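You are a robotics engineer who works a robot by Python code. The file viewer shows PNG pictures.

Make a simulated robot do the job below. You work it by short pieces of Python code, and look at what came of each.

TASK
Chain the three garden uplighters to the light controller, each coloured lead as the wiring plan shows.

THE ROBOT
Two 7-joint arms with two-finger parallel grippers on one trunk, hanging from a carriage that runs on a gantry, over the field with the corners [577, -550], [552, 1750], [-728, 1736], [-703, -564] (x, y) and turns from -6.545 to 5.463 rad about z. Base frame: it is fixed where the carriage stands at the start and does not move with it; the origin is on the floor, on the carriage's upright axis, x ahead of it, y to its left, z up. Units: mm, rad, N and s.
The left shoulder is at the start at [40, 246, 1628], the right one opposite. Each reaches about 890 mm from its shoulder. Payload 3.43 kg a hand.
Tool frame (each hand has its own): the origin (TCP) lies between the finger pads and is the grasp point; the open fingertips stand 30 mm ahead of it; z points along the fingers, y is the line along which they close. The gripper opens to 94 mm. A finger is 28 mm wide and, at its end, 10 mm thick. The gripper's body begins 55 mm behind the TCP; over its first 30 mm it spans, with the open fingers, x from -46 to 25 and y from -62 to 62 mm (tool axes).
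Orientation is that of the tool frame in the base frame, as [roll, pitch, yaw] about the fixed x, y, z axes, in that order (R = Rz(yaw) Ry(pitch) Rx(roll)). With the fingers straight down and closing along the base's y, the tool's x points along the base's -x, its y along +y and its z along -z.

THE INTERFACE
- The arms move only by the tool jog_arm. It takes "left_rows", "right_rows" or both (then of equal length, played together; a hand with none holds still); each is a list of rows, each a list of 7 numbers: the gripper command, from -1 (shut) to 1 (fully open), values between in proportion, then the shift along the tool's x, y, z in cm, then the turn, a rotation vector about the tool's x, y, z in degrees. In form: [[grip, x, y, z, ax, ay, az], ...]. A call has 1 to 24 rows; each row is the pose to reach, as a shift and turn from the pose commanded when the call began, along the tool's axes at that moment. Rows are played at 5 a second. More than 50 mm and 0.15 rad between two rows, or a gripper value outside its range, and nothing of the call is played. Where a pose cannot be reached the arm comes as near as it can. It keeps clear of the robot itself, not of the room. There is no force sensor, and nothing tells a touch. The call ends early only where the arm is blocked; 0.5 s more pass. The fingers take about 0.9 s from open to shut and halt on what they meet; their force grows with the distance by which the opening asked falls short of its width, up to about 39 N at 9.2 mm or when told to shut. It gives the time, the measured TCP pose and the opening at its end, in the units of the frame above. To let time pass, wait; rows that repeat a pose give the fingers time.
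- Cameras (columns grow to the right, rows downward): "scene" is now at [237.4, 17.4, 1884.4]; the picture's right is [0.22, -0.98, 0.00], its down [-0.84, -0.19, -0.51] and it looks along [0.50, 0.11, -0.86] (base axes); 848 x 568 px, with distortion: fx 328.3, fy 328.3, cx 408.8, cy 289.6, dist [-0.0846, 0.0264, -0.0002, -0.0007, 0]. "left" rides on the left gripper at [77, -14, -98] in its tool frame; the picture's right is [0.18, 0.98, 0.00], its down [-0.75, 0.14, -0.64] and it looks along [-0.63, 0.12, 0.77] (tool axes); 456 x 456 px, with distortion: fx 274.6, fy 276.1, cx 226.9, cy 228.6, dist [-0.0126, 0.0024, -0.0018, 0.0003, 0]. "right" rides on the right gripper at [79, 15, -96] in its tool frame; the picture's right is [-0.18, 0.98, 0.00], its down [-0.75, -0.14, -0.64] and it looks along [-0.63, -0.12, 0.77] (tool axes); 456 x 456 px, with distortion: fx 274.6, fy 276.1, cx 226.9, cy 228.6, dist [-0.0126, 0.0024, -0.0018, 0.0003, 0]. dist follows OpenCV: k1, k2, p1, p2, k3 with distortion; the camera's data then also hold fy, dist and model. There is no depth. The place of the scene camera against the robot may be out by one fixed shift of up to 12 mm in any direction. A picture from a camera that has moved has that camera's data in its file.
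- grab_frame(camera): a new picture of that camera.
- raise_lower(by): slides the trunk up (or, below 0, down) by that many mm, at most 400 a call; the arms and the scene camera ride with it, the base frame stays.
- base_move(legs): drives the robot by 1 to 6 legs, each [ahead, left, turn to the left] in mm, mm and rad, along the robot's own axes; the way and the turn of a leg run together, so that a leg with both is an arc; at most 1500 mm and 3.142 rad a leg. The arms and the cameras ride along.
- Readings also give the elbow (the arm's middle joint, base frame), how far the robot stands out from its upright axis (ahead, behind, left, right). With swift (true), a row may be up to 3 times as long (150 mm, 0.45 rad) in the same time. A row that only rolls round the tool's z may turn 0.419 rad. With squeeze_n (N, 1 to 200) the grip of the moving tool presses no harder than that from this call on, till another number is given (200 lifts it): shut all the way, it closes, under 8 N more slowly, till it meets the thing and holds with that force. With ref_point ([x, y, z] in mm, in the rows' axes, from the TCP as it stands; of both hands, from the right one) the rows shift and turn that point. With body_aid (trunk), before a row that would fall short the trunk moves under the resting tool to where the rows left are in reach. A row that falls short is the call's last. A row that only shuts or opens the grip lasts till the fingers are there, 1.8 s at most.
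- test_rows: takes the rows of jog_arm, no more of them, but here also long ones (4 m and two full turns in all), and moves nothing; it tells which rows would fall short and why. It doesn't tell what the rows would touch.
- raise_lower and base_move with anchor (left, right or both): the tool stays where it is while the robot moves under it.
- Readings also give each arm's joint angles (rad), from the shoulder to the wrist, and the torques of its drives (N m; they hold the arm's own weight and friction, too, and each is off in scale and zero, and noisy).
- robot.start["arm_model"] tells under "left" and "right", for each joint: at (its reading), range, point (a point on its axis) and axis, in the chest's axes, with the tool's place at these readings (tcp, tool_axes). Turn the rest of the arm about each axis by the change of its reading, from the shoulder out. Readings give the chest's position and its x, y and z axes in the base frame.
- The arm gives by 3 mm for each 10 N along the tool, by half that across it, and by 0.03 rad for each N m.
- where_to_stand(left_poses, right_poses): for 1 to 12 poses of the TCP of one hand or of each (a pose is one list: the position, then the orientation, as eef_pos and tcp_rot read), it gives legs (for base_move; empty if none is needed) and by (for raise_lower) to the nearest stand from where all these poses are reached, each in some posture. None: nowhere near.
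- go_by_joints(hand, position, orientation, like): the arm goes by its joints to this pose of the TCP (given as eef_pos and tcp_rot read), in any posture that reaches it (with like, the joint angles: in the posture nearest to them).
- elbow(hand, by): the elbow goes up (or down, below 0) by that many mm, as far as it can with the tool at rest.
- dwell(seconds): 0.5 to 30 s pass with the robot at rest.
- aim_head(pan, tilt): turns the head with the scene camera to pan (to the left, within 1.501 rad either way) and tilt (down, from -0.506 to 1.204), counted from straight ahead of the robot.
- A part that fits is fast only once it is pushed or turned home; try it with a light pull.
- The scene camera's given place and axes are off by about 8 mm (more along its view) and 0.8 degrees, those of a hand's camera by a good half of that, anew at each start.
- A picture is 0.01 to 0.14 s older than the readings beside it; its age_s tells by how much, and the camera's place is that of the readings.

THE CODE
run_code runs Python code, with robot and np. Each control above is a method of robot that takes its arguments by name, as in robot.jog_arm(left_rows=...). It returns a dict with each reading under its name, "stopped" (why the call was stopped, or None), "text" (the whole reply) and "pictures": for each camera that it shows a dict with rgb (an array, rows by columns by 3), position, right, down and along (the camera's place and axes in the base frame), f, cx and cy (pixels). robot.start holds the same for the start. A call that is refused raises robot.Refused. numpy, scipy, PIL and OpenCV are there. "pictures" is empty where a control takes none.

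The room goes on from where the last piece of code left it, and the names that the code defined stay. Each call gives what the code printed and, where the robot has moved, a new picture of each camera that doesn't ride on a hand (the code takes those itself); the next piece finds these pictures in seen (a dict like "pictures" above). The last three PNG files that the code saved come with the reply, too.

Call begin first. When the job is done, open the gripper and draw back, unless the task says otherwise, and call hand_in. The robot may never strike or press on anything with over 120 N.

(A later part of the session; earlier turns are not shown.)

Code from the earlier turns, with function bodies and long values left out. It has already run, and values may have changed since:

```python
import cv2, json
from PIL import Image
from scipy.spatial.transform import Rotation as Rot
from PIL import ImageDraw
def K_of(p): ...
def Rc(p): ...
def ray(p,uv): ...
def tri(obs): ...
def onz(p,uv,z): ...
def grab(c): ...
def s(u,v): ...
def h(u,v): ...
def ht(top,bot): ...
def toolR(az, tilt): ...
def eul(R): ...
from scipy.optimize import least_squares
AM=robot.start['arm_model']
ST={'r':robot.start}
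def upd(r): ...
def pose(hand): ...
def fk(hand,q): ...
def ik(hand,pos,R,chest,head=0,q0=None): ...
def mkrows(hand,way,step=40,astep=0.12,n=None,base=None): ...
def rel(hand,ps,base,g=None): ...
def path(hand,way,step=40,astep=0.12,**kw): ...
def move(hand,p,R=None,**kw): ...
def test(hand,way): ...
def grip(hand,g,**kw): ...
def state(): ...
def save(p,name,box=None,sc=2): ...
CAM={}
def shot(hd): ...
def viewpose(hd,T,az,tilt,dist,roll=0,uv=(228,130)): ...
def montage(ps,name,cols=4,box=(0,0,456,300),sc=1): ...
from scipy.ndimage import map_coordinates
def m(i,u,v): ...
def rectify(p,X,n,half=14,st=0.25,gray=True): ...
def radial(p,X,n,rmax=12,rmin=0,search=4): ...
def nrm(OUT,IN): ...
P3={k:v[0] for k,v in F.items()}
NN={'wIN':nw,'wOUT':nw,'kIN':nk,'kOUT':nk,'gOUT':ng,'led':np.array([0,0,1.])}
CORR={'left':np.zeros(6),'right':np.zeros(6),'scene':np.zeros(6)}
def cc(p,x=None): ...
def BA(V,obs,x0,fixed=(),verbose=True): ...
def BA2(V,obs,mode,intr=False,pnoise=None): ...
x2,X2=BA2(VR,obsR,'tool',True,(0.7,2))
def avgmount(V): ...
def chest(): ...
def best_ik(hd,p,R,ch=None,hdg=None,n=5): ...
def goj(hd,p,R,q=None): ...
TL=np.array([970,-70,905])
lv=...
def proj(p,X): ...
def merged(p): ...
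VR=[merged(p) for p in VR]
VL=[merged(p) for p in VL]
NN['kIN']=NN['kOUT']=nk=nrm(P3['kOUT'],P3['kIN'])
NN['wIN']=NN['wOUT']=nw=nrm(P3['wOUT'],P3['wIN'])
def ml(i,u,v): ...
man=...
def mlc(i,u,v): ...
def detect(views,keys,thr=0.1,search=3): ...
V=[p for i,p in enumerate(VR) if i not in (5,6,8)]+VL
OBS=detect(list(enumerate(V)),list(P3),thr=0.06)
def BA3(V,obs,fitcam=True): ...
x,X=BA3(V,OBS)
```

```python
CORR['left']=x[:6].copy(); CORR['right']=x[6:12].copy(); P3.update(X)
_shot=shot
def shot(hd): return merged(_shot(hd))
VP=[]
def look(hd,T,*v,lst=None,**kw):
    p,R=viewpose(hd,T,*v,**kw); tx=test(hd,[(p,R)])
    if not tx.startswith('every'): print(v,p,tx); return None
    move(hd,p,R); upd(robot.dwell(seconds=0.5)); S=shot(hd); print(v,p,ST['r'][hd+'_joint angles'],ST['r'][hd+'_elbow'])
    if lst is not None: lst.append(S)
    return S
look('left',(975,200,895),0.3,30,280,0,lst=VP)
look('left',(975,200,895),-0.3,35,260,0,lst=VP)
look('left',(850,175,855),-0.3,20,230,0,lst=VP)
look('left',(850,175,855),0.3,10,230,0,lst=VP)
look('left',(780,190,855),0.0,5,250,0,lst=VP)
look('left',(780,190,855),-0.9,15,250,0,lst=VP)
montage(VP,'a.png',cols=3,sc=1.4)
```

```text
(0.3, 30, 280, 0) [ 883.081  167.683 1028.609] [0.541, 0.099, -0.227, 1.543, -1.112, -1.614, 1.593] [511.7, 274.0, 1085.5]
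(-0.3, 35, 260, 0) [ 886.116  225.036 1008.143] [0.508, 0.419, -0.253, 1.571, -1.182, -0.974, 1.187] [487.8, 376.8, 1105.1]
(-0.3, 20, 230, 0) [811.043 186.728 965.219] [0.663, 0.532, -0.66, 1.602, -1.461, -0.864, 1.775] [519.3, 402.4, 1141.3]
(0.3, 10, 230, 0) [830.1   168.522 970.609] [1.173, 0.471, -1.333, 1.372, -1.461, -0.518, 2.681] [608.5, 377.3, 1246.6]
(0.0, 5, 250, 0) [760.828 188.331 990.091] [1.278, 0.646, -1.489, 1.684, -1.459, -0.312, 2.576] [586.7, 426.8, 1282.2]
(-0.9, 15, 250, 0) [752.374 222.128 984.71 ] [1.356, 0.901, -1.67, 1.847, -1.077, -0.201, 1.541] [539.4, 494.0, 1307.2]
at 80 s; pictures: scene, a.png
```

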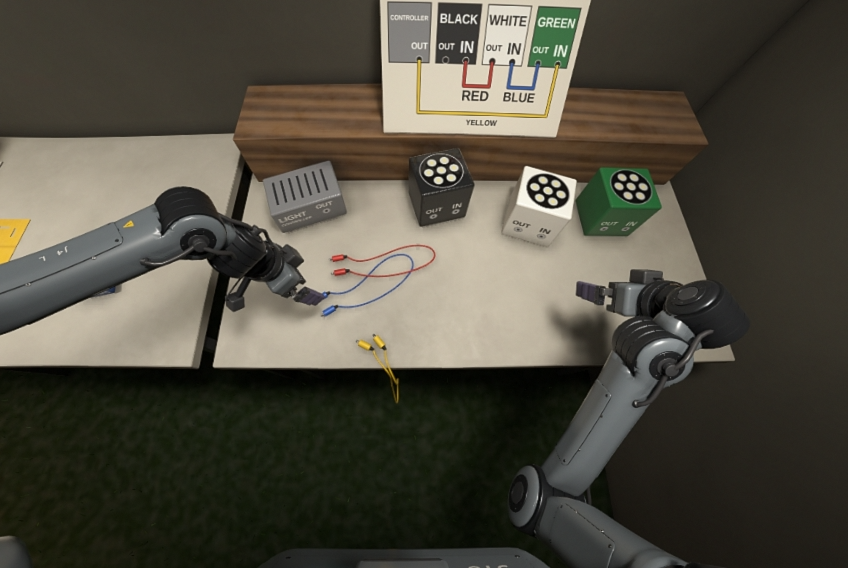

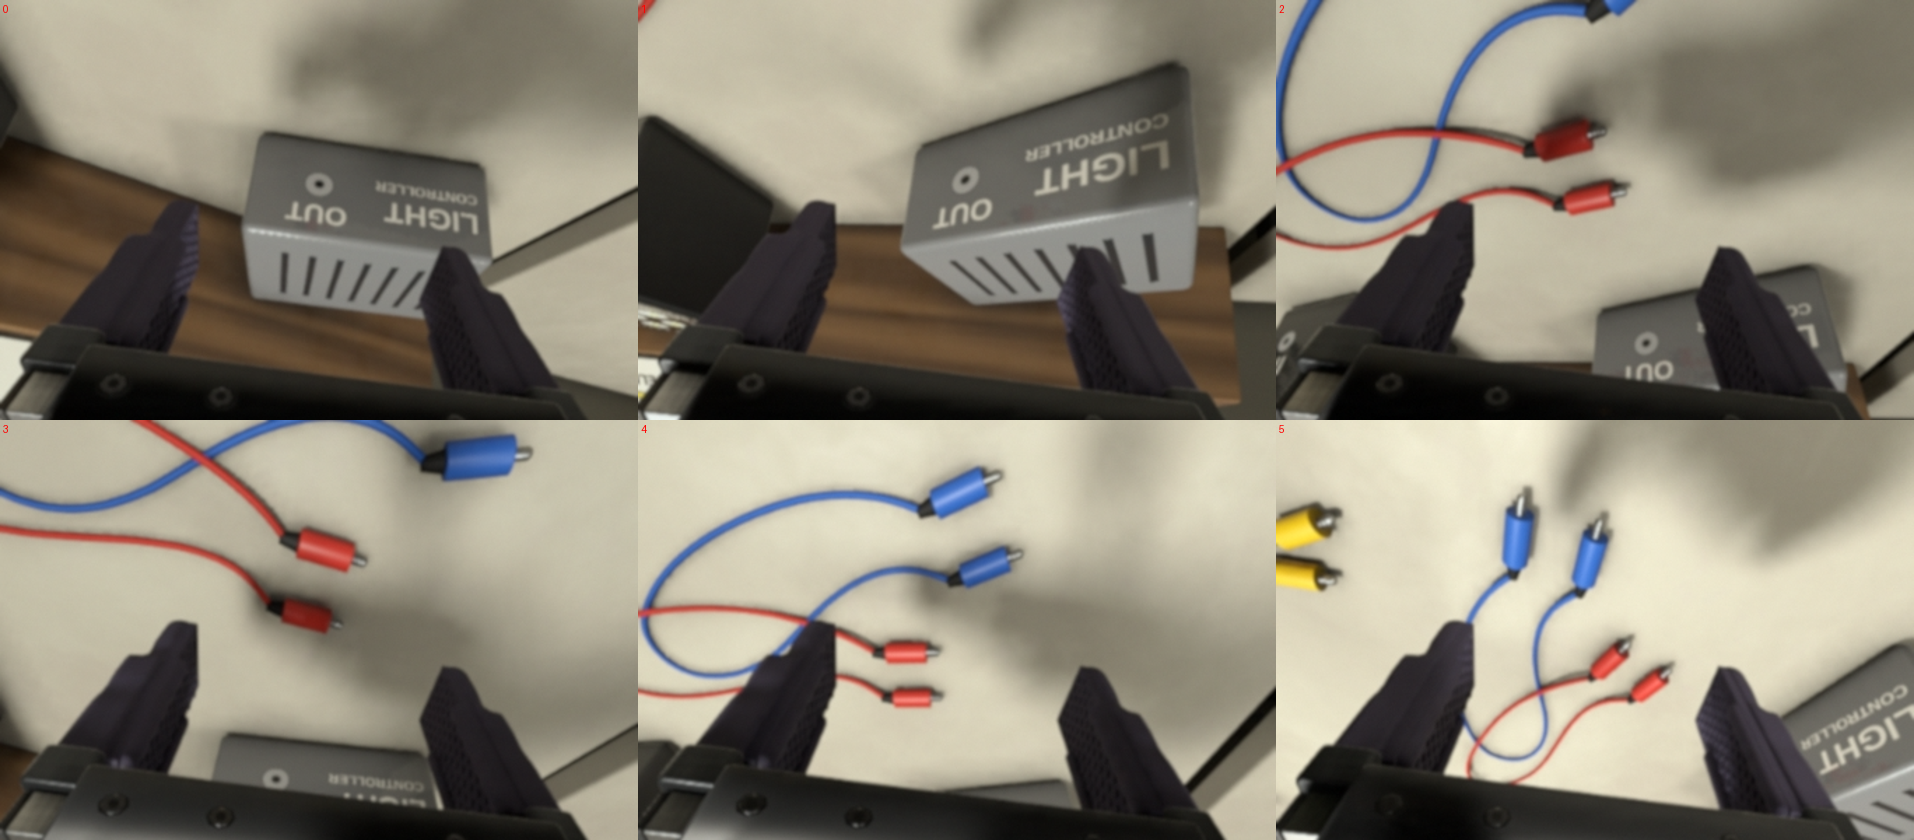

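```python
def mp(i,u,v): return (cc(VP[i]),((u-638*(i%3)+.5)/1.4-.5,(v-420*(i//3)+.5)/1.4-.5))
print('r1',tri([mp(2,1565,140),mp(3,325,551),mp(4,906,652),mp(5,1611,661)]))
print('r2',tri([mp(2,1590,197),mp(3,306,615),mp(4,912,697),mp(5,1651,684)]))
print('b1',tri([mp(3,479,457),mp(4,985,567),mp(5,1590,560)]))
print('b2',tri([mp(4,958,493),mp(5,1518,537)]))
print('cOUT',tri([mp(0,319,184),mp(1,965,180),mp(2,1646,343),mp(3,275,779)]))
print('c bottom',tri([mp(0,264,131),mp(1,920,146),mp(2,1599,311),mp(3,223,735)]),tri([mp(0,483,165),mp(1,1184,64),mp(2,1815,266),mp(3,424,753)]))
def zoom(p,uv,half=40,sc=10):
    u,v=int(round(uv[0])),int(round(uv[1]))
    return Image.fromarray(p['rgb']).crop((u-half,v-half,u+half,v+half)).resize((2*half*sc,2*half*sc),Image.BICUBIC)
M=Image.new('RGB',(1600,1600))
for j,(i,u,v) in enumerate([(3,479,460),(2,1565,140),(4,958,493),(5,1518,537)]):
    M.paste(zoom(VP[i],mp(i,u,v)[1],50,8),((j%2)*800,(j//2)*800))
M.save('a.png')
```

```text
r1 (array([823.046, 164.846, 858.412]), [0.4, 0.2, 0.4, 0.6])
r2 (array([861.975, 172.855, 857.239]), [0.2, 0.1, 0.2, 0.1])
b1 (array([756.266, 204.471, 860.459]), [0.4, 0.6, 0.7])
b2 (array([722.911, 182.36 , 858.568]), [0.2, 0.2])
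cOUT (array([977.546, 204.946, 895.803]), [0.8, 0.9, 0.2, 0.1])
c bottom (array([997.232, 162.748, 852.86 ]), [2.0, 0.9, 0.4, 2.1]) (array([937.979, 325.448, 852.065]), [2.0, 1.6, 1.8, 1.4])
at 80 s; pictures: a.png
```

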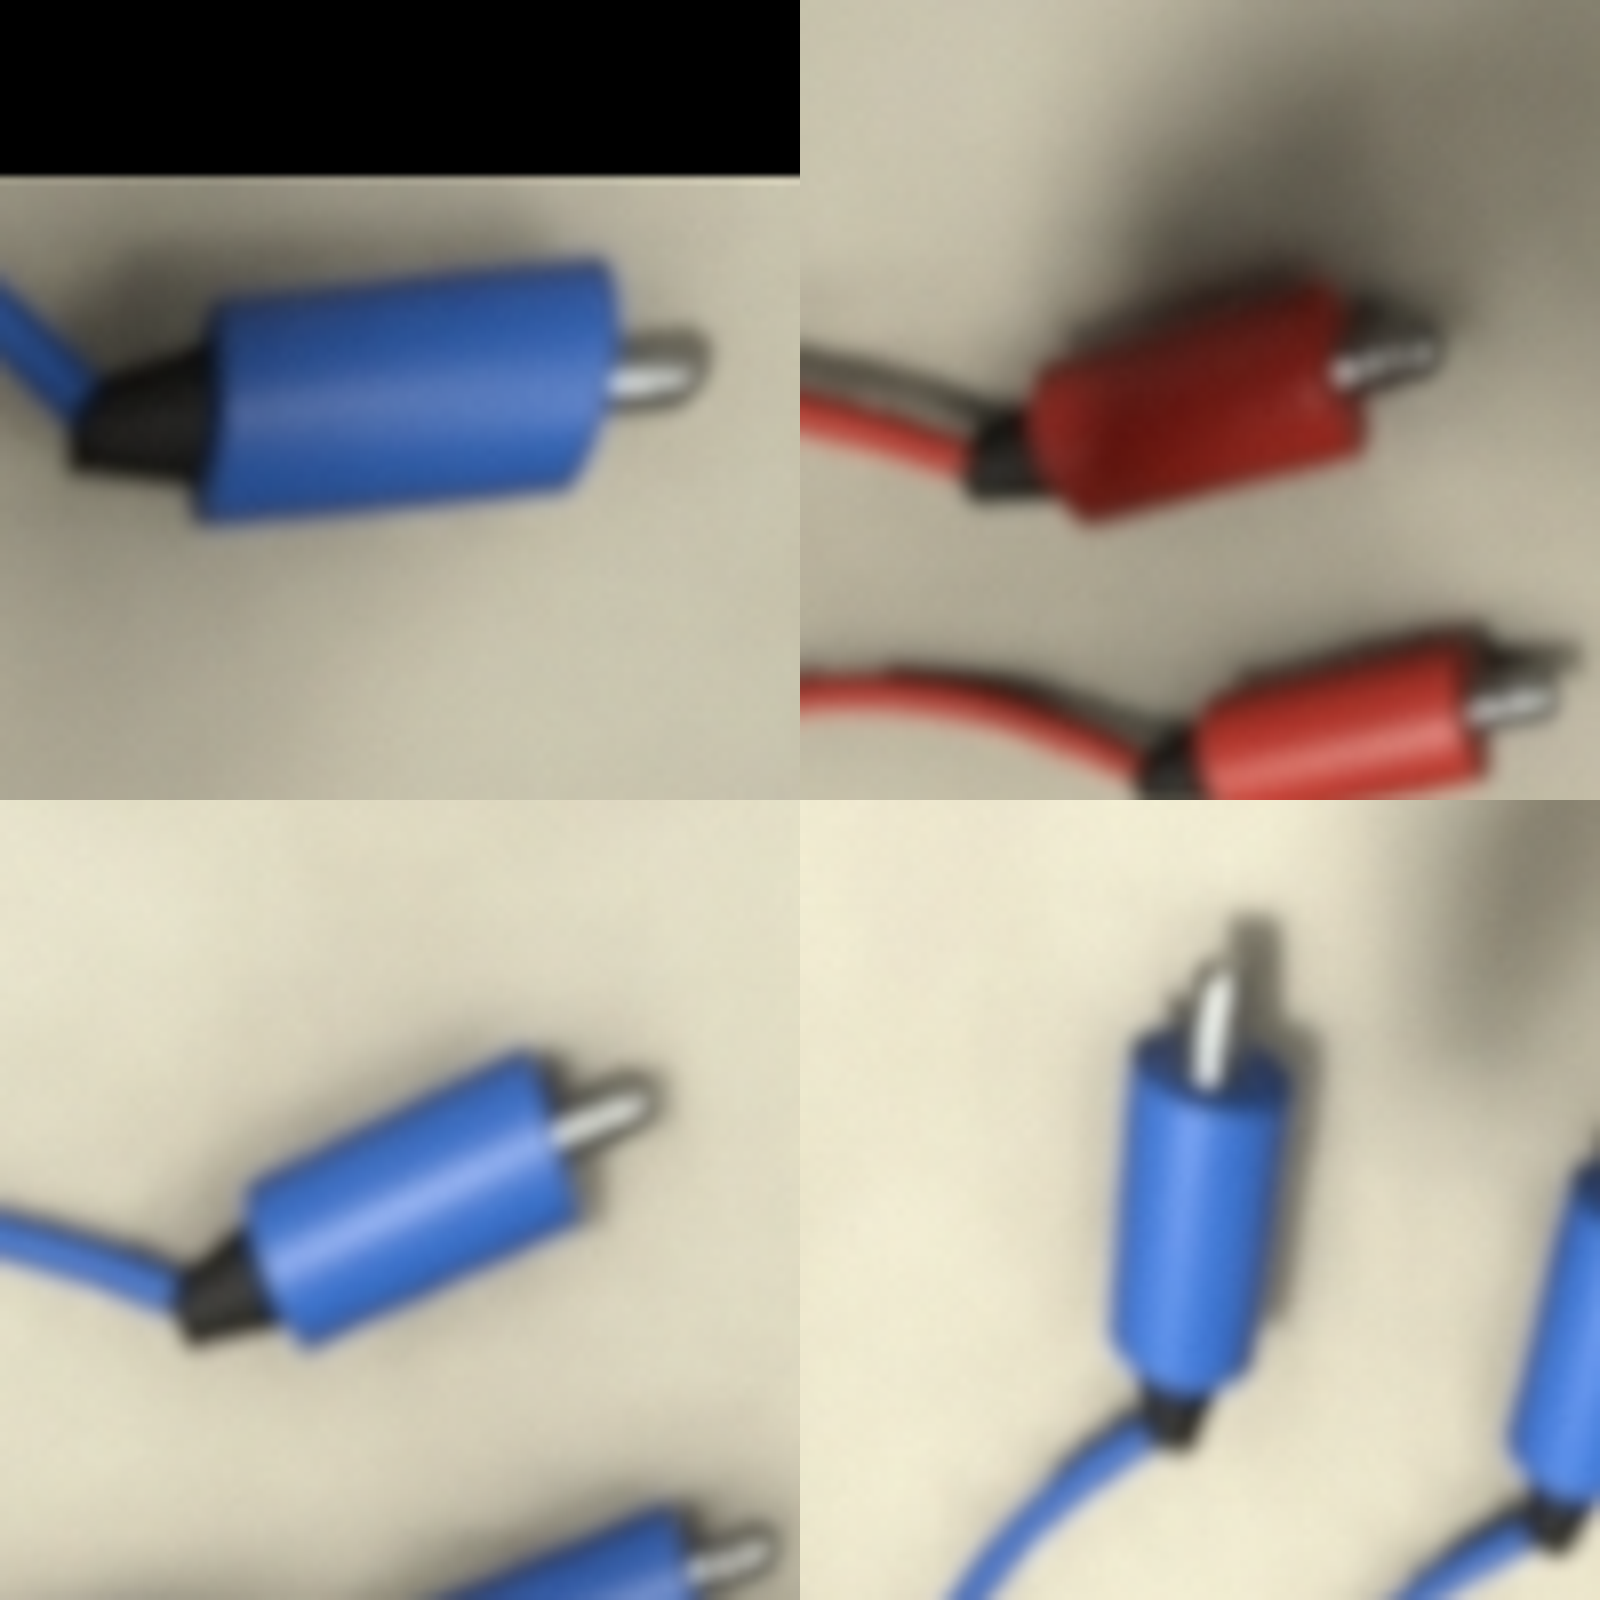

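```python
from scipy.spatial import ConvexHull
def chroma(p,col):
    im=p['rgb'].astype(float); R,G,B=im[...,0],im[...,1],im[...,2]
    if col=='r': return R-1.12*G if p['cam']=='right' else R-G
    if col=='b': return B-R*.85
    if col=='y': return (R+G)/2-1.2*B
def axis(az,el): return np.array([np.cos(az)*np.cos(el),np.sin(az)*np.cos(el),np.sin(el)])
def frame(a):
    u=np.cross([0,0,1],a); u/=np.linalg.norm(u); return u,np.cross(a,u)
TH=np.linspace(0,2*np.pi,72,endpoint=False)
def circ(c,a,r):
    u,v=frame(a); return c+r*(np.cos(TH)[:,None]*u+np.sin(TH)[:,None]*v)
def cylpts(c,a,r,L): return np.r_[circ(c+a*L/2,a,r),circ(c-a*L/2,a,r)]
PL=dict(r=7.75,L=32,pr=2.75,pl=10)
def edges(p,col,c,a,r,L,w=4,mask=None):
    uv=proj(p,cylpts(c,a,r,L)); H=uv[ConvexHull(uv).vertices]; C=chroma(p,col); out=[]
    ex=[proj(p,cylpts(c+a*(L/2+5),a,4,10.5)),proj(p,cylpts(c-a*(L/2+5),a,6,10.5))]
    ex=[e[ConvexHull(e).vertices].astype('float32') for e in ex]
    d=np.r_[0,np.cumsum(np.linalg.norm(np.diff(np.r_[H,H[:1]],axis=0),axis=1))]; Hc=np.r_[H,H[:1]]
    for s_ in np.arange(0,d[-1],1.5):
        i=np.searchsorted(d,s_,'right')-1; t=(Hc[i+1]-Hc[i]); P=Hc[i]+t*(s_-d[i])/(d[i+1]-d[i]); t/=np.linalg.norm(t); n=np.array([t[1],-t[0]])
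        if not(3<P[0]<452 and 3<P[1]<452): continue
        if any(cv2.pointPolygonTest(e,(float(P[0]),float(P[1])),False)>=0 for e in ex): continue
        if mask is not None and mask(P): continue
        ss=np.arange(-w-1,w+1.01,.25); Q=P+ss[:,None]*n; pr=map_coordinates(C,[Q[:,1],Q[:,0]],order=1,mode='nearest')
        g=-(pr[8:]-pr[:-8])/2; j=np.argmax(g)
        if g[j]<4 or j in(0,len(g)-1): continue
        lo,hi=max(0,j-5),min(len(g),j+6); wt=np.maximum(g[lo:hi]-.6*g[j],0); e=np.sum(wt*ss[4:-4][lo:hi])/wt.sum()
        out.append((P+e*n,n))
    return np.array([o[0] for o in out]).reshape(-1,2),np.array([o[1] for o in out]).reshape(-1,2)
def sdist(p,c,a,r,L,P):
    uv=proj(p,cylpts(c,a,r,L)); eq=ConvexHull(uv).equations; return (P@eq[:,:2].T+eq[:,2]).max(1)
def fitplug(ps,col,c,az,el=0,size=False,prior=None,masks=None,ws=(6,3,2),verbose=True,vn=0.5):
    x=np.r_[c,az,el,PL['r'],PL['L'],np.zeros(2*len(ps))]
    for w in ws:
        E=[edges(shiftp(p,x[7+2*j:9+2*j]),col,x[:3],axis(x[3],x[4]),x[5],x[6],w,None if masks is None else masks[j])[0] for j,p in enumerate(ps)]
        def f(x):
            r=[sdist(shiftp(p,x[7+2*j:9+2*j]),x[:3],axis(x[3],x[4]),x[5],x[6],e)/.5 for j,(p,e) in enumerate(zip(ps,E)) if len(e)]
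            r.append((x[5:7]-[PL['r'],PL['L']])*(0.1 if size else 100)); r.append(x[7:]/vn*3)
            if prior: r.append(prior(x))
            return np.concatenate(r)
        o=least_squares(f,x,loss='soft_l1',x_scale=np.r_[1,1,1,.05,.05,1,1,np.ones(2*len(ps))]); x=o.x
    n=sum(len(e) for e in E)
    if verbose: print('plug c',x[:3],'az %.3f el %.3f r %.2f L %.2f'%tuple(x[3:7]),'n',[len(e) for e in E],'med',round(np.median(np.abs(o.fun[:n]))*.5,2),'shifts',x[7:])
    return x[:7]
def shiftp(p,d):
    q=dict(p); q['cx']=p['cx']+d[0]; q['cy']=p['cy']+d[1]; return q
def overlay(p,plugs=(),pts=(),cen=None,half=50,sc=8,circles=()):
    cen=proj(p,plugs[0][0] if plugs else pts[0]) if cen is None else cen
    u,v=int(round(cen[0])),int(round(cen[1])); im=zoom(p,(u,v),half,sc); D=ImageDraw.Draw(im)
    T=lambda uv:[tuple(z) for z in (np.atleast_2d(uv)-[u-half,v-half]+.5)*sc]
    for c,a in plugs:
        for cc_,r,L in [(c,PL['r'],PL['L']),(c+a*(PL['L']+PL['pl'])/2,PL['pr'],PL['pl'])]:
            uv=proj(p,cylpts(cc_,a,r,L)); H=uv[ConvexHull(uv).vertices]; D.line(T(np.r_[H,H[:1]]),fill=(0,255,0))
    for X in pts:
        x,y=T(proj(p,X))[0]; D.line([(x-6,y),(x+6,y)],fill=(255,0,255)); D.line([(x,y-6),(x,y+6)],fill=(255,0,255))
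    for c,a,r in circles:
        uv=proj(p,circ(c,a,r)); D.line(T(np.r_[uv,uv[:1]]),fill=(0,255,255))
    return im
def tile(ims,name,cols=2):
    w=max(i.width for i in ims);h_=max(i.height for i in ims); M=Image.new('RGB',(w*cols,h_*((len(ims)+cols-1)//cols)))
    for j,i in enumerate(ims): M.paste(i,((j%cols)*w,(j//cols)*h_))
    M.save(name)
C=[cc(p) for p in VP]
r1=fitplug(C[2:],'r',[823,164.8,858.4],1.65,size=True)
r2=fitplug(C[2:],'r',[862,172.9,857.3],1.7,size=True)
b1=fitplug(C[3:],'b',[756.3,204.5,859],2.05,size=True)
b2=fitplug(C[4:],'b',[722.9,182.4,858.5],2.1,size=True)
ca=lambda x:(x[:3],axis(x[3],x[4]))
tile([overlay(C[3],[ca(b1)]),overlay(C[2],[ca(r1),ca(r2)]),overlay(C[4],[ca(b2)]),overlay(C[5],[ca(b2),ca(b1)])],'a.png')
```

```text
plug c [822.132 164.903 860.152] az 1.813 el 0.061 r 6.66 L 26.02 n [57, 55, 42, 37] med 0.18 shifts [ 0.035  0.022 -0.066  0.065  0.092 -0.015 -0.136 -0.055]
plug c [859.976 172.259 861.222] az 1.771 el -0.010 r 6.54 L 26.58 n [46, 48, 36, 35] med 0.14 shifts [-0.068  0.014 -0.029  0.125  0.105  0.02  -0.112 -0.185]
plug c [756.434 204.423 859.852] az 2.156 el 0.037 r 6.71 L 25.93 n [72, 51, 54] med 0.19 shifts [-0.093  0.1    0.659 -0.055 -0.208 -0.012]
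plug c [722.199 183.015 860.817] az 2.148 el 0.030 r 6.63 L 25.82 n [56, 57] med 0.14 shifts [ 0.03  -0.191  0.12   0.106]
at 80 s; pictures: a.png
```

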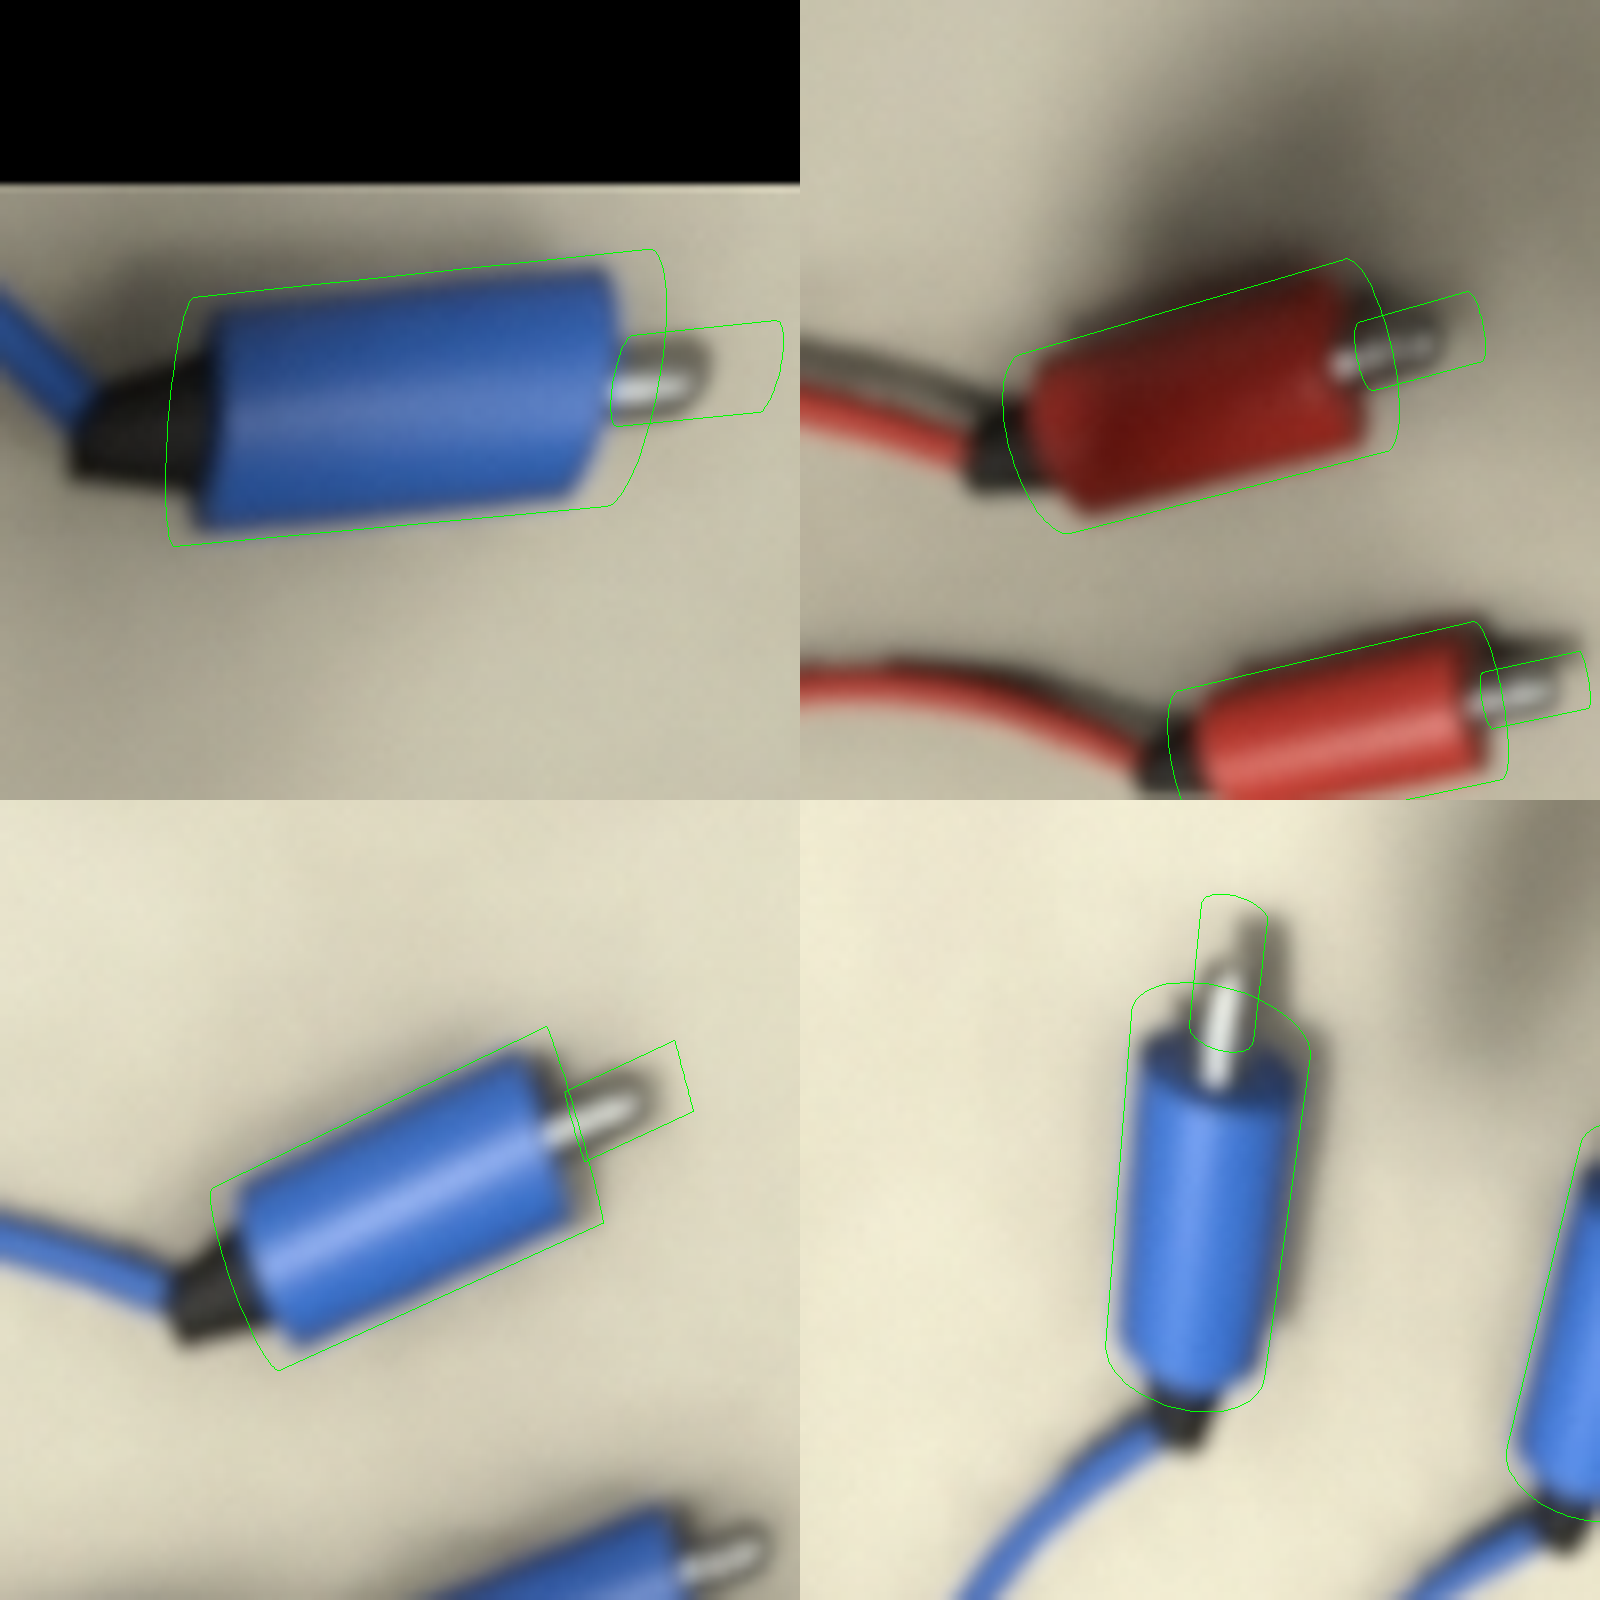

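```python
PL.update(r=6.7,L=26.3,pl=9.5)
P3['cOUT']=np.array([977.5,204.9,895.6]); NN['cOUT']=nrm(np.array([938,325.4,0]),np.array([997.2,162.7,0])); P3['gOUT']=np.array([934.6,-512.5,895.5]); P3['gIN']=P3['gOUT']+[0,-60,0]; NN['gIN']=NN['gOUT']
NN['kIN']=NN['kOUT']=nrm(P3['kOUT'],P3['kIN']); NN['wIN']=NN['wOUT']=nrm(P3['wOUT'],P3['wIN'])
def azof(k): return np.arctan2(-NN[k][1],-NN[k][0])
print({k:round(azof(k),3) for k in ['cOUT','kIN','wIN']})
TILT=22
for cz in [1365,1300]:
  for by in [100,250]:
    for nm,pos,az in [('r1',[822,150,890],1.81),('b2',[730,170,890],2.15),('y',[640,80,890],.7)]:
        q,e,m_,el=best_ik('right',pos,toolR(az,TILT),np.array([270,by,cz]),0,n=3); print(cz,by,nm,q,round(e,1),round(m_,2),el)
  for k in ['cOUT','kIN','wOUT','wIN','gIN']:
    for dy in [100,220]:
        ch=np.array([270,max(P3[k][1]+dy,-400),cz]); pos=P3[k]+NN[k]*30+[0,0,25]
        q,e,m_,el=best_ik('right',pos,toolR(azof(k),TILT),ch,0,n=2)
        p,R=viewpose('left',P3[k],azof(k)-1.0,50,290); q2,e2,m2,el2=best_ik('left',p,R,ch,0,n=2)
        print(cz,k,dy,'R',q,round(e,1),round(m_,2),el,'| L',p,round(e2,1),round(m2,2),el2)
```

```text
{'cOUT': np.float64(0.349), 'kIN': np.float64(0.265), 'wIN': np.float64(-0.311)}
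1365 100 r1 [ 0.793 -0.194 -0.228  0.583 -1.144 -1.115 -0.406] 0.0 0.21 [ 567.28   -73.89  1154.505]
1365 100 b2 [ 0.314 -0.401 -0.342  1.224  0.675 -1.754 -2.353] 10.4 0.0 [ 433.058   -4.175 1081.424]
1365 100 y [-0.069  0.123 -0.473  1.913 -0.787 -1.353  0.601] 0.0 0.52 [ 314.333 -173.788 1025.958]
1365 250 r1 [ 0.535 -0.284  0.439  1.062 -0.91  -1.708 -1.118] 0.0 0.12 [ 502.17    86.122 1096.627]
1365 250 b2 [ 0.214 -0.271 -0.056  1.476  0.299 -1.895 -2.305] 0.0 0.11 [ 409.639   96.102 1053.099]
1365 250 y [-0.291 -0.36  -0.014  2.061  0.688 -1.466 -1.534] 0.1 0.04 [ 249.159  123.667 1052.493]
1365 cOUT 100 R [ 0.851  0.144 -0.615  0.838 -0.878 -0.906  0.976] 0.0 0.55 [ 580.812   27.838 1161.439] | L [858.258 290.224 991.279] 0.0 0.81 [ 529.09   662.153 1129.553]
1365 cOUT 220 R [ 0.713  0.221 -0.217  0.921 -0.882 -1.034  0.622] 0.0 0.58 [ 550.155  110.888 1133.793] | L [858.258 290.224 991.279] 0.0 0.55 [ 572.553  691.775 1149.577]
1365 kIN 100 R [ 0.85   0.14  -0.639  0.85  -0.855 -0.932  1.064] 0.0 0.54 [ 580.491 -301.48  1160.733] | L [866.482 -31.287 991.146] 0.0 0.84 [ 535.738  339.279 1140.157]
1365 kIN 220 R [ 0.713  0.235 -0.274  0.941 -0.867 -1.03   0.741] 0.0 0.6 [ 549.628 -223.108 1134.076] | L [866.482 -31.287 991.146] 0.0 0.58 [ 575.969  369.899 1154.933]
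1365 wOUT 100 R [ 0.673  0.095 -0.605  1.123 -0.699 -1.335  1.527] 0.0 0.5 [ 541.384 -442.338 1116.039] | L [ 885.607 -141.158  991.136] 0.0 0.72 [ 590.758  200.137 1228.794]
1365 wOUT 220 R [ 0.546  0.229 -0.354  1.257 -0.737 -1.324  1.323] 0.0 0.63 [ 507.536 -374.129 1096.075] | L [ 885.607 -141.158  991.136] 0.0 0.63 [ 614.048  232.954 1220.161]
1365 wIN 100 R [ 0.601  0.102 -0.573  1.225 -0.671 -1.391  1.489] 0.0 0.5 [ 523.107 -502.383 1100.409] | L [ 867.273 -198.155  991.178] 0.0 0.73 [ 580.965  156.882 1223.441]
1365 wIN 220 R [ 0.473  0.22  -0.31   1.35  -0.719 -1.37   1.286] 0.0 0.62 [ 488.104 -429.577 1082.471] | L [ 867.273 -198.155  991.178] 0.0 0.68 [ 607.33   190.507 1212.041]
1365 gIN 100 R [ 0.581  0.205 -0.375  1.212 -0.831 -1.215  1.138] 0.0 0.61 [ 517.614 -703.859 1101.748] | L [ 851.72  -451.547  991.179] 0.0 0.79 [ 565.461  -51.374 1164.956]
1365 gIN 220 R [ 0.536  0.231 -0.249  1.235 -0.837 -1.218  1.024] 0.0 0.63 [ 505.432 -668.598 1095.463] | L [ 851.72  -451.547  991.179] 0.0 0.68 [ 577.916  -41.243 1165.606]
1300 100 r1 [ 0.539 -0.401 -0.235  1.142  0.774 -1.772 -2.161] 20.0 0.0 [ 494.589   -7.104 1050.382]
1300 100 b2 [ 0.333 -0.389 -0.371  1.367  0.527 -1.904 -2.163] 0.0 0.01 [ 438.499   -7.317 1017.282]
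1300 100 y [-0.067  0.092 -0.73   2.079  0.616 -1.587 -0.576] 0.0 0.42 [ 310.48  -156.56   959.969]
1300 250 r1 [ 0.465 -0.267  0.031  1.339  0.416 -1.892 -2.111] 0.0 0.11 [ 484.51    92.112 1021.652]
1300 250 b2 [ 0.218 -0.339  0.021  1.622  0.002 -2.007 -2.065] 12.3 0.0 [409.686 115.926 994.68 ]
1300 250 y [-0.231 -0.017 -0.272  2.21   0.872 -1.685 -1.306] 0.0 0.3 [261.709  17.973 963.553]
1300 cOUT 100 R [ 0.781  0.052 -0.272  1.005 -0.961 -1.227  0.843] 0.0 0.45 [ 569.849   49.56  1080.627] | L [858.258 290.224 991.279] 0.0 0.78 [ 557.122  673.326 1100.6  ]
1300 cOUT 220 R [ 0.686  0.082  0.09   1.092 -0.923 -1.349  0.472] 0.0 0.48 [ 547.819  148.265 1058.657] | L [858.258 290.224 991.279] 0.0 0.56 [ 592.492  697.242 1112.16 ]
1300 kIN 100 R [ 0.784  0.058 -0.315  1.015 -0.94  -1.234  0.941] 0.0 0.46 [ 570.295 -282.47  1081.191] | L [866.482 -31.287 991.146] 0.0 0.77 [ 563.838  354.817 1117.993]
1300 kIN 220 R [ 0.68   0.098  0.035  1.109 -0.908 -1.341  0.584] 0.0 0.5 [ 546.243 -186.838 1057.633] | L [866.482 -31.287 991.146] 0.0 0.6 [ 596.289  377.507 1120.024]
1300 wOUT 100 R [ 0.605  0.015 -0.423  1.306 -0.532 -1.561  1.228] 0.0 0.42 [ 526.105 -420.261 1037.379] | L [ 885.607 -141.158  991.136] 0.0 0.7 [ 596.666  218.863 1201.158]
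1300 wOUT 220 R [ 0.498  0.103 -0.16   1.427 -0.571 -1.556  1.006] 0.0 0.45 [ 498.432 -337.766 1018.344] | L [ 885.607 -141.158  991.136] 0.0 0.69 [ 625.279  252.25  1191.462]
1300 wIN 100 R [ 0.522  0.028 -0.515  1.426  0.    -1.603  0.793] 0.0 0.4 [ 502.717 -479.041 1019.723] | L [ 867.273 -198.155  991.178] 0.0 0.7 [ 587.969  174.384 1196.756]
1300 wIN 220 R [ 0.417  0.104 -0.295  1.539  0.213 -1.59   0.366] 0.0 0.42 [ 474.079 -391.085 1003.148] | L [ 867.273 -198.155  991.178] 0.0 0.72 [ 620.016  208.049 1185.218]
1300 gIN 100 R [ 0.525  0.04  -0.106  1.377 -0.756 -1.491  0.853] 0.0 0.44 [ 506.542 -656.431 1022.517] | L [ 851.72  -451.547  991.179] 0.0 0.75 [ 588.678  -36.292 1144.118]
1300 gIN 220 R [ 0.501  0.053  0.013  1.399 -0.756 -1.496  0.735] 0.0 0.45 [ 499.845 -616.939 1018.297] | L [ 851.72  -451.547  991.179] 0.0 0.72 [ 600.74   -28.181 1141.456]
at 80 s; pictures: none, as the robot has not moved
```

```python
move('left',[720,230,1020],toolR(-1.0,35))
q,e,m_,el=best_ik('right',[780,-150,980],toolR(0,TILT)); print(q,e,m_,el)
r=goj('right',[780,-150,1000],toolR(0,TILT),q); state()
print(grip('right',-1+2*14/94))
move('right',[780,-150,960],toolR(0,TILT))
t,R=pose('right'); tip=t+R[:,2]*20
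VF=[]
look('left',tip,-1.45,60,260,0,lst=VF,uv=(228,110))
look('left',tip,-1.0,60,260,0,lst=VF,uv=(228,110))
def fing(p,hd,w,half=60,sc=8):
    t,R=p['tool'][hd]; pts=[t+R@np.array([x,y,z]) for x in(-14,14) for y in (w/2,w/2+10) for z in (30,)]+[t]
    return overlay(cc(p),pts=pts,cen=proj(cc(p),t+R[:,2]*10),half=half,sc=sc)
w=ST['r']['right_grip_width']
tile([fing(p,'right',w) for p in VF],'a.png'); montage(VF,'b.png',cols=2,sc=2)
save(shot('right'),'c.png')
```

```text
[ 0.173  0.155 -0.458  1.905  0.484 -1.659  0.004] 0.010749772880172533 0.3482427500609133 [ 402.334 -283.039 1034.752]
time 83.2; robot x, y, heading [273.0, -1.3, 0.007]; chest position [274.1, 0.6, 1363.1]; stands out [529.0, 94.0, 627.0, 354.0]; 
left [719.1, 231.4, 1021.3] [3.136, 0.61, 2.136] 94.2 q [1.246, 1.23, -1.616, 2.08, -0.709, -0.112, 1.264] elb [444.4, 557.7, 1316.5]
right [779.7, -150.3, 999.6] [-3.14, 0.383, -3.14] 93.8 q [0.194, 0.161, -0.45, 1.934, 0.426, -1.707, 0.054] elb [408.3, -283.8, 1040.4]
13.9
(-1.45, 60, 260, 0) [ 772.706  -22.543 1019.928] [1.134, 0.632, -1.592, 1.646, -0.415, 0.199, 1.0] [573.0, 426.1, 1241.2]
(-1.0, 60, 260, 0) [ 718.748  -41.744 1019.928] [0.934, 0.682, -1.578, 2.005, -0.131, -0.494, 1.107] [534.7, 436.3, 1191.4]
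at 90 s; pictures: scene, a.png, b.png, c.png
```

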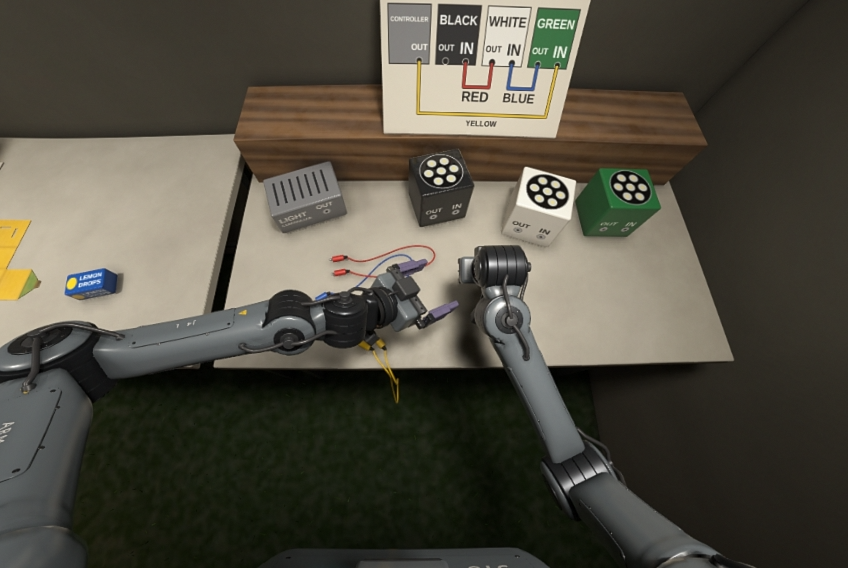

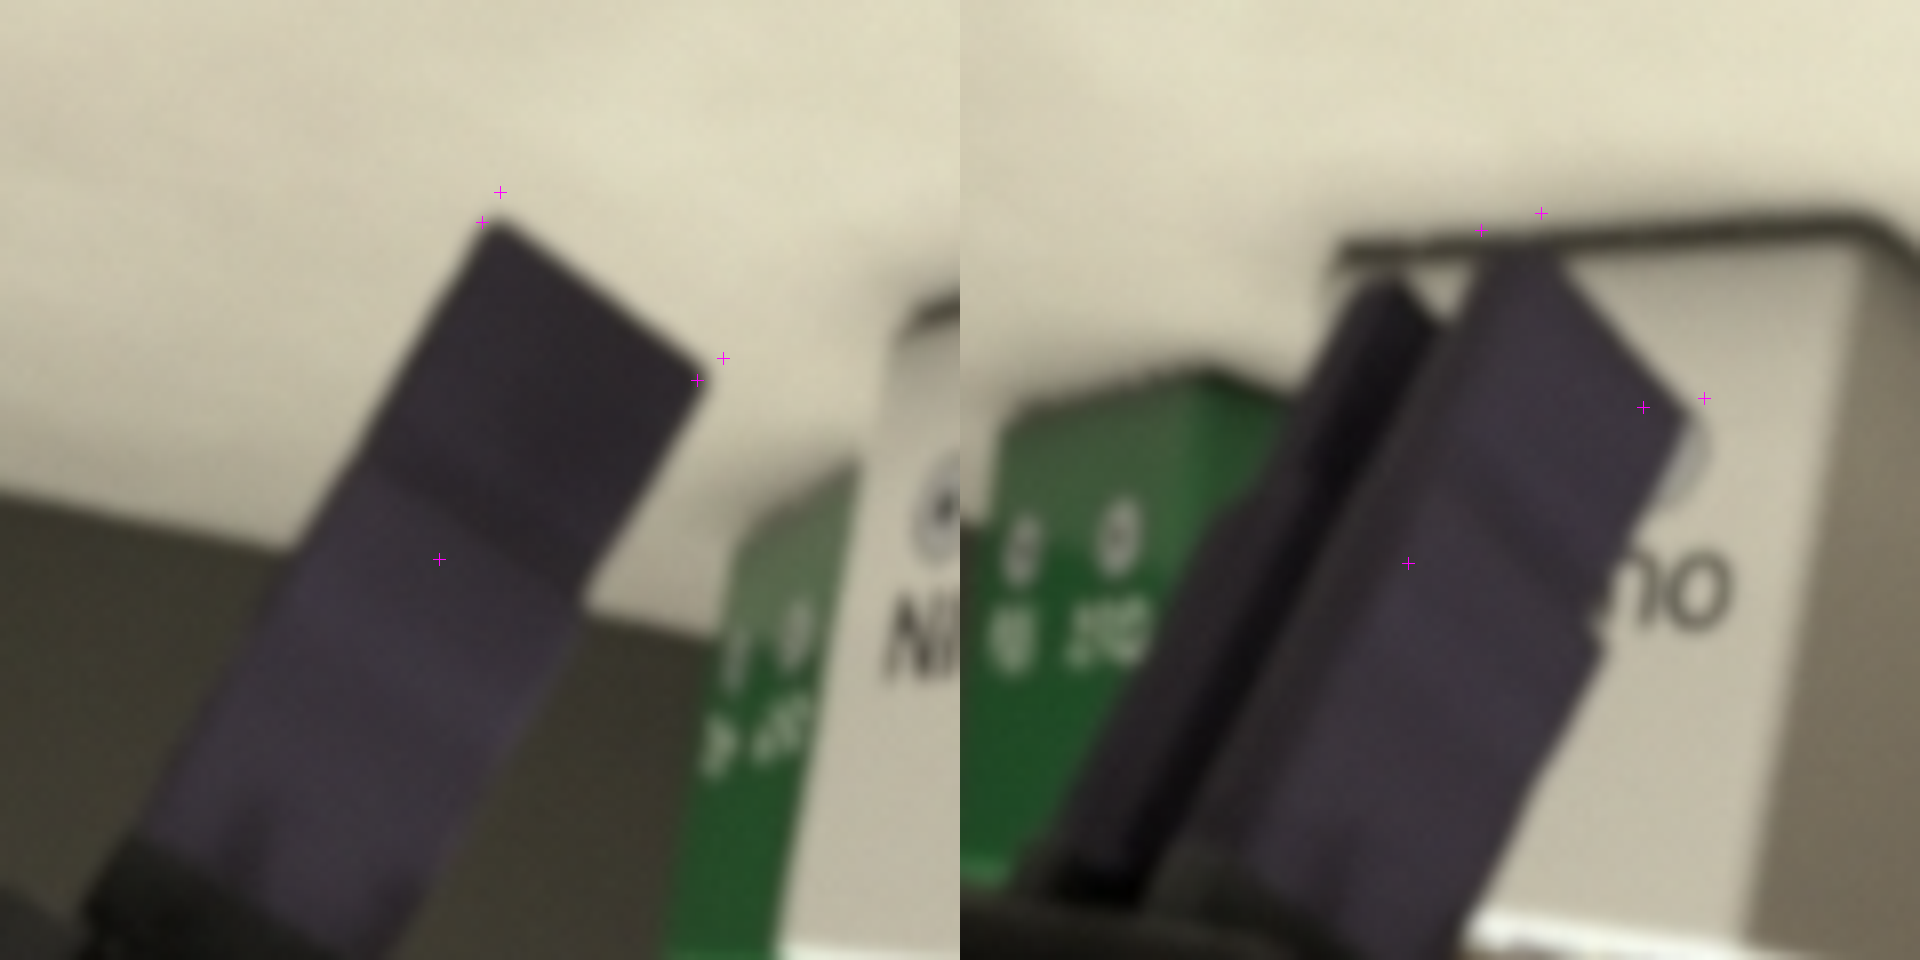

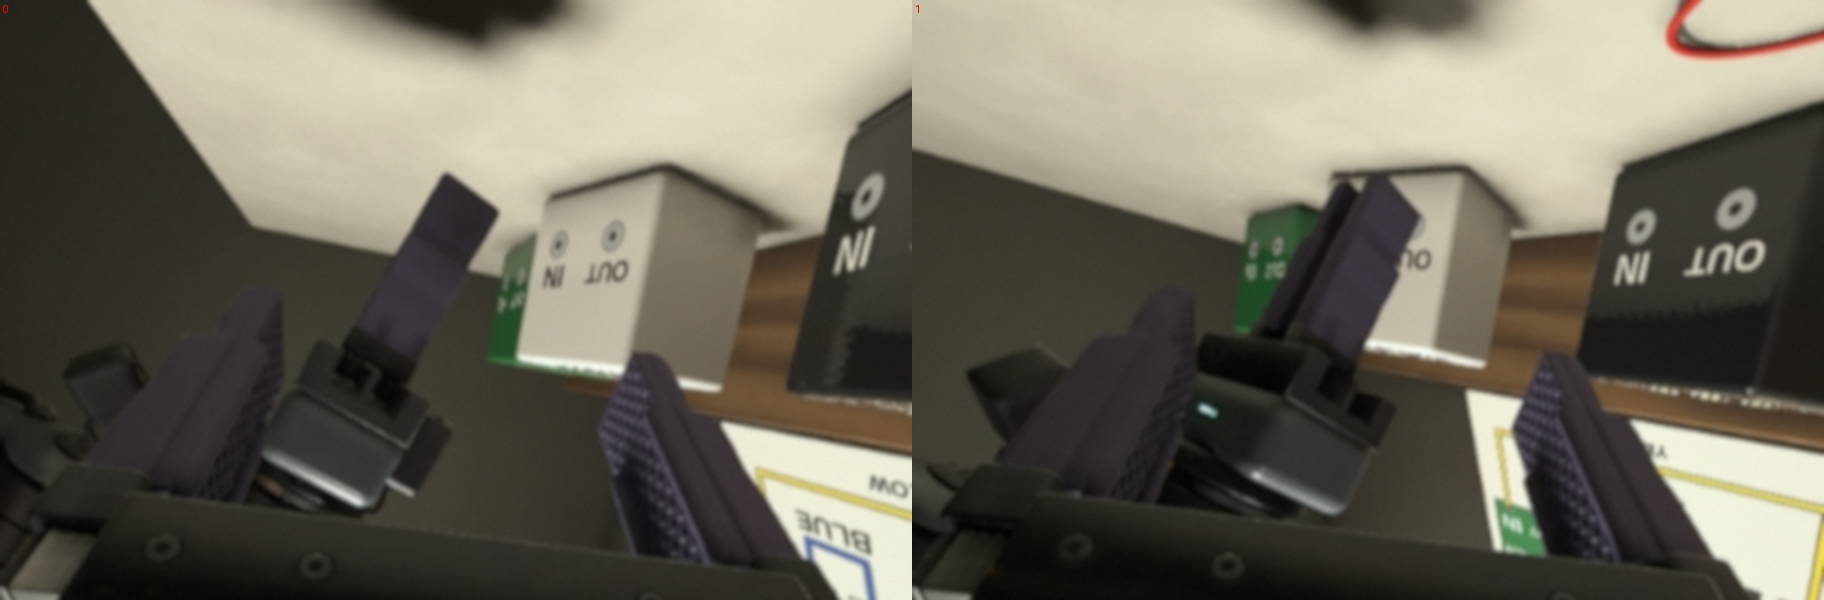

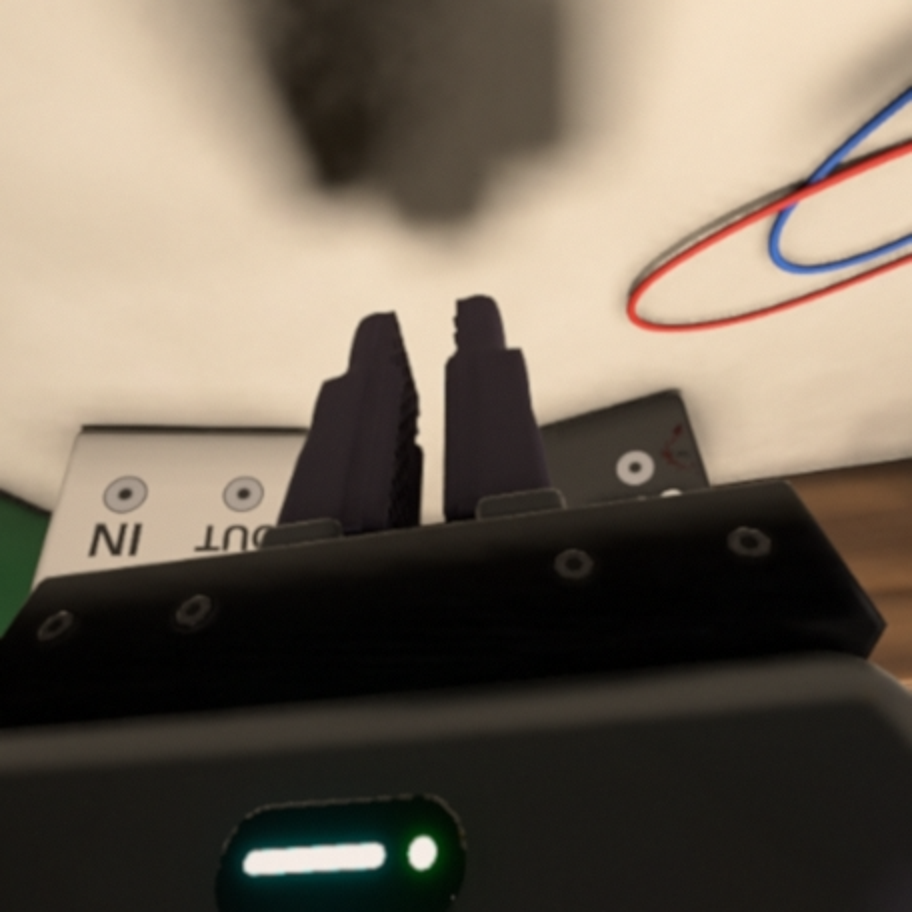

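```python
TZ=853.4
def pickpose(x,tilt=None,gap=3.0,clear=0.3):
    tilt=TILT if tilt is None else tilt
    R=toolR(x[3],tilt); a=axis(x[3],0)
    fc=R@np.array([-14,0,30]); lc=R@np.array([14,0,30])   # front corner, lowest corner
    front=np.array(x[:3])+a*PL['L']/2
    t=front-a*gap-a*np.dot(fc,a); t[2]=TZ+clear-lc[2]
    return t,R
t,R=pickpose(r1); print(t)
res=[]
for cz in [1365,1450]:
  for hd_ in [0,.3,.6]:
    for bx,by in [(270,0),(270,150),(270,300),(150,150)]:
        ch=np.array([bx,by,cz]); q,e,m_,el=best_ik('right',t,R,ch,hd_,n=2); q2,e2,m2,el2=ik('right',t+[0,0,80],R,ch,hd_,q)
        print(cz,hd_,bx,by,q,round(e,1),round(m_,2),round(m2,2),el)
```

```text
[825.501 151.244 886.76 ]
1365 0 270 0 [ 0.921 -0.401 -0.188  0.261 -0.641 -1.065 -0.789] 5.9 0.0 0.01 [ 574.957 -108.429 1202.068]
1365 0 270 150 [ 0.726 -0.159 -0.056  0.679 -1.206 -1.248 -0.481] 0.0 0.24 0.0 [ 555.177  -40.67  1135.795]
1365 0 270 300 [ 0.541 -0.25   0.517  1.083 -0.832 -1.745 -1.281] 0.0 0.15 0.05 [ 504.426  122.63  1094.461]
1365 0 150 150 [ 1.04  -0.272  0.282  0.179 -0.    -1.201 -1.714] 33.0 0.13 0.12 [ 488.639  -13.657 1224.53 ]
1365 0.3 270 0 [ 1.198  0.182 -1.66   0.903 -0.956  0.091  0.748] 0.0 0.51 0.49 [ 690.481 -160.032 1238.841]
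1365 0.3 270 150 [ 0.331 -0.283  0.239  1.402  0.306 -1.713 -1.955] 0.0 0.12 0.07 [ 484.269   50.229 1065.367]
1365 0.3 270 300 [ 0.308 -0.182  0.52   1.512  0.181 -1.851 -2.131] 0.0 0.16 0.0 [ 489.28   158.455 1053.067]
1365 0.3 150 150 [ 0.842  0.04   0.307  0.501 -0.789 -1.321 -0.976] 0.0 0.44 0.34 [ 527.693  -14.822 1162.12 ]
1365 0.6 270 0 [ 0.386 -0.269  0.548  1.353 -0.875 -1.617 -0.78 ] 0.0 0.13 0.16 [ 523.504  -34.966 1068.555]
1365 0.6 270 150 [ 0.2   -0.196  0.452  1.653  0.545 -1.808 -2.163] 0.0 0.2 0.0 [ 489.917   65.89  1042.317]
1365 0.6 270 300 [ 0.225 -0.17   0.899  1.723  0.16  -1.926 -2.22 ] 0.0 0.08 0.0 [ 501.325  200.089 1039.882]
1365 0.6 150 150 [ 0.578 -0.004  0.864  1.091 -0.818 -1.675 -1.133] 0.0 0.33 0.12 [ 501.573   64.994 1092.322]
1450 0 270 0 [ 0.814 -0.401 -0.14   0.221 -0.374 -0.952 -1.099] 34.3 0.0 0.0 [ 556.685 -109.806 1259.545]
1450 0 270 150 [ 0.714 -0.188 -0.048  0.446 -0.662 -1.118 -1.044] 0.0 0.21 0.25 [ 551.274  -31.299 1219.122]
1450 0 270 300 [ 0.641  0.012  0.146  0.591 -0.962 -1.227 -1.019] 0.0 0.41 0.17 [ 537.35    45.186 1197.081]
1450 0 150 150 [ 0.931 -0.261  0.277  0.179 -0.    -1.053 -1.76 ] 67.4 0.14 0.13 [ 472.292  -16.992 1277.467]
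1450 0.3 270 0 [ 0.707 -0.112 -0.184  0.495 -0.756 -0.96  -0.619] 0.0 0.29 0.51 [ 598.802 -110.319 1214.424]
1450 0.3 270 150 [ 0.443  0.01   0.189  0.916 -1.082 -1.218 -0.638] 0.0 0.38 0.11 [ 548.85   -31.118 1157.151]
1450 0.3 270 300 [ 0.377 -0.081  0.771  1.119 -0.942 -1.579 -1.252] 0.0 0.32 0.17 [ 518.56   125.296 1142.706]
1450 0.3 150 150 [ 0.913 -0.011  0.471  0.181 -0.001 -1.106 -1.79 ] 11.4 0.15 0.44 [ 536.643    0.948 1265.041]
1450 0.6 270 0 [ 0.898  0.548 -1.396  1.058 -0.848 -0.085  0.664] 0.0 0.62 0.56 [ 726.618 -167.998 1264.052]
1450 0.6 270 150 [ 0.274 -0.165  0.842  1.317 -0.979 -1.528 -1.02 ] 0.0 0.24 0.2 [ 515.744   59.459 1130.339]
1450 0.6 270 300 [ 0.328 -0.152  1.243  1.416 -0.773 -1.713 -1.602] 0.0 0.25 0.1 [ 527.891  204.847 1132.11 ]
1450 0.6 150 150 [ 0.558  0.225  0.561  0.673 -0.86  -1.236 -0.976] 0.0 0.61 0.35 [ 535.097    3.977 1187.063]
at 90 s; pictures: none, as the robot has not moved
```

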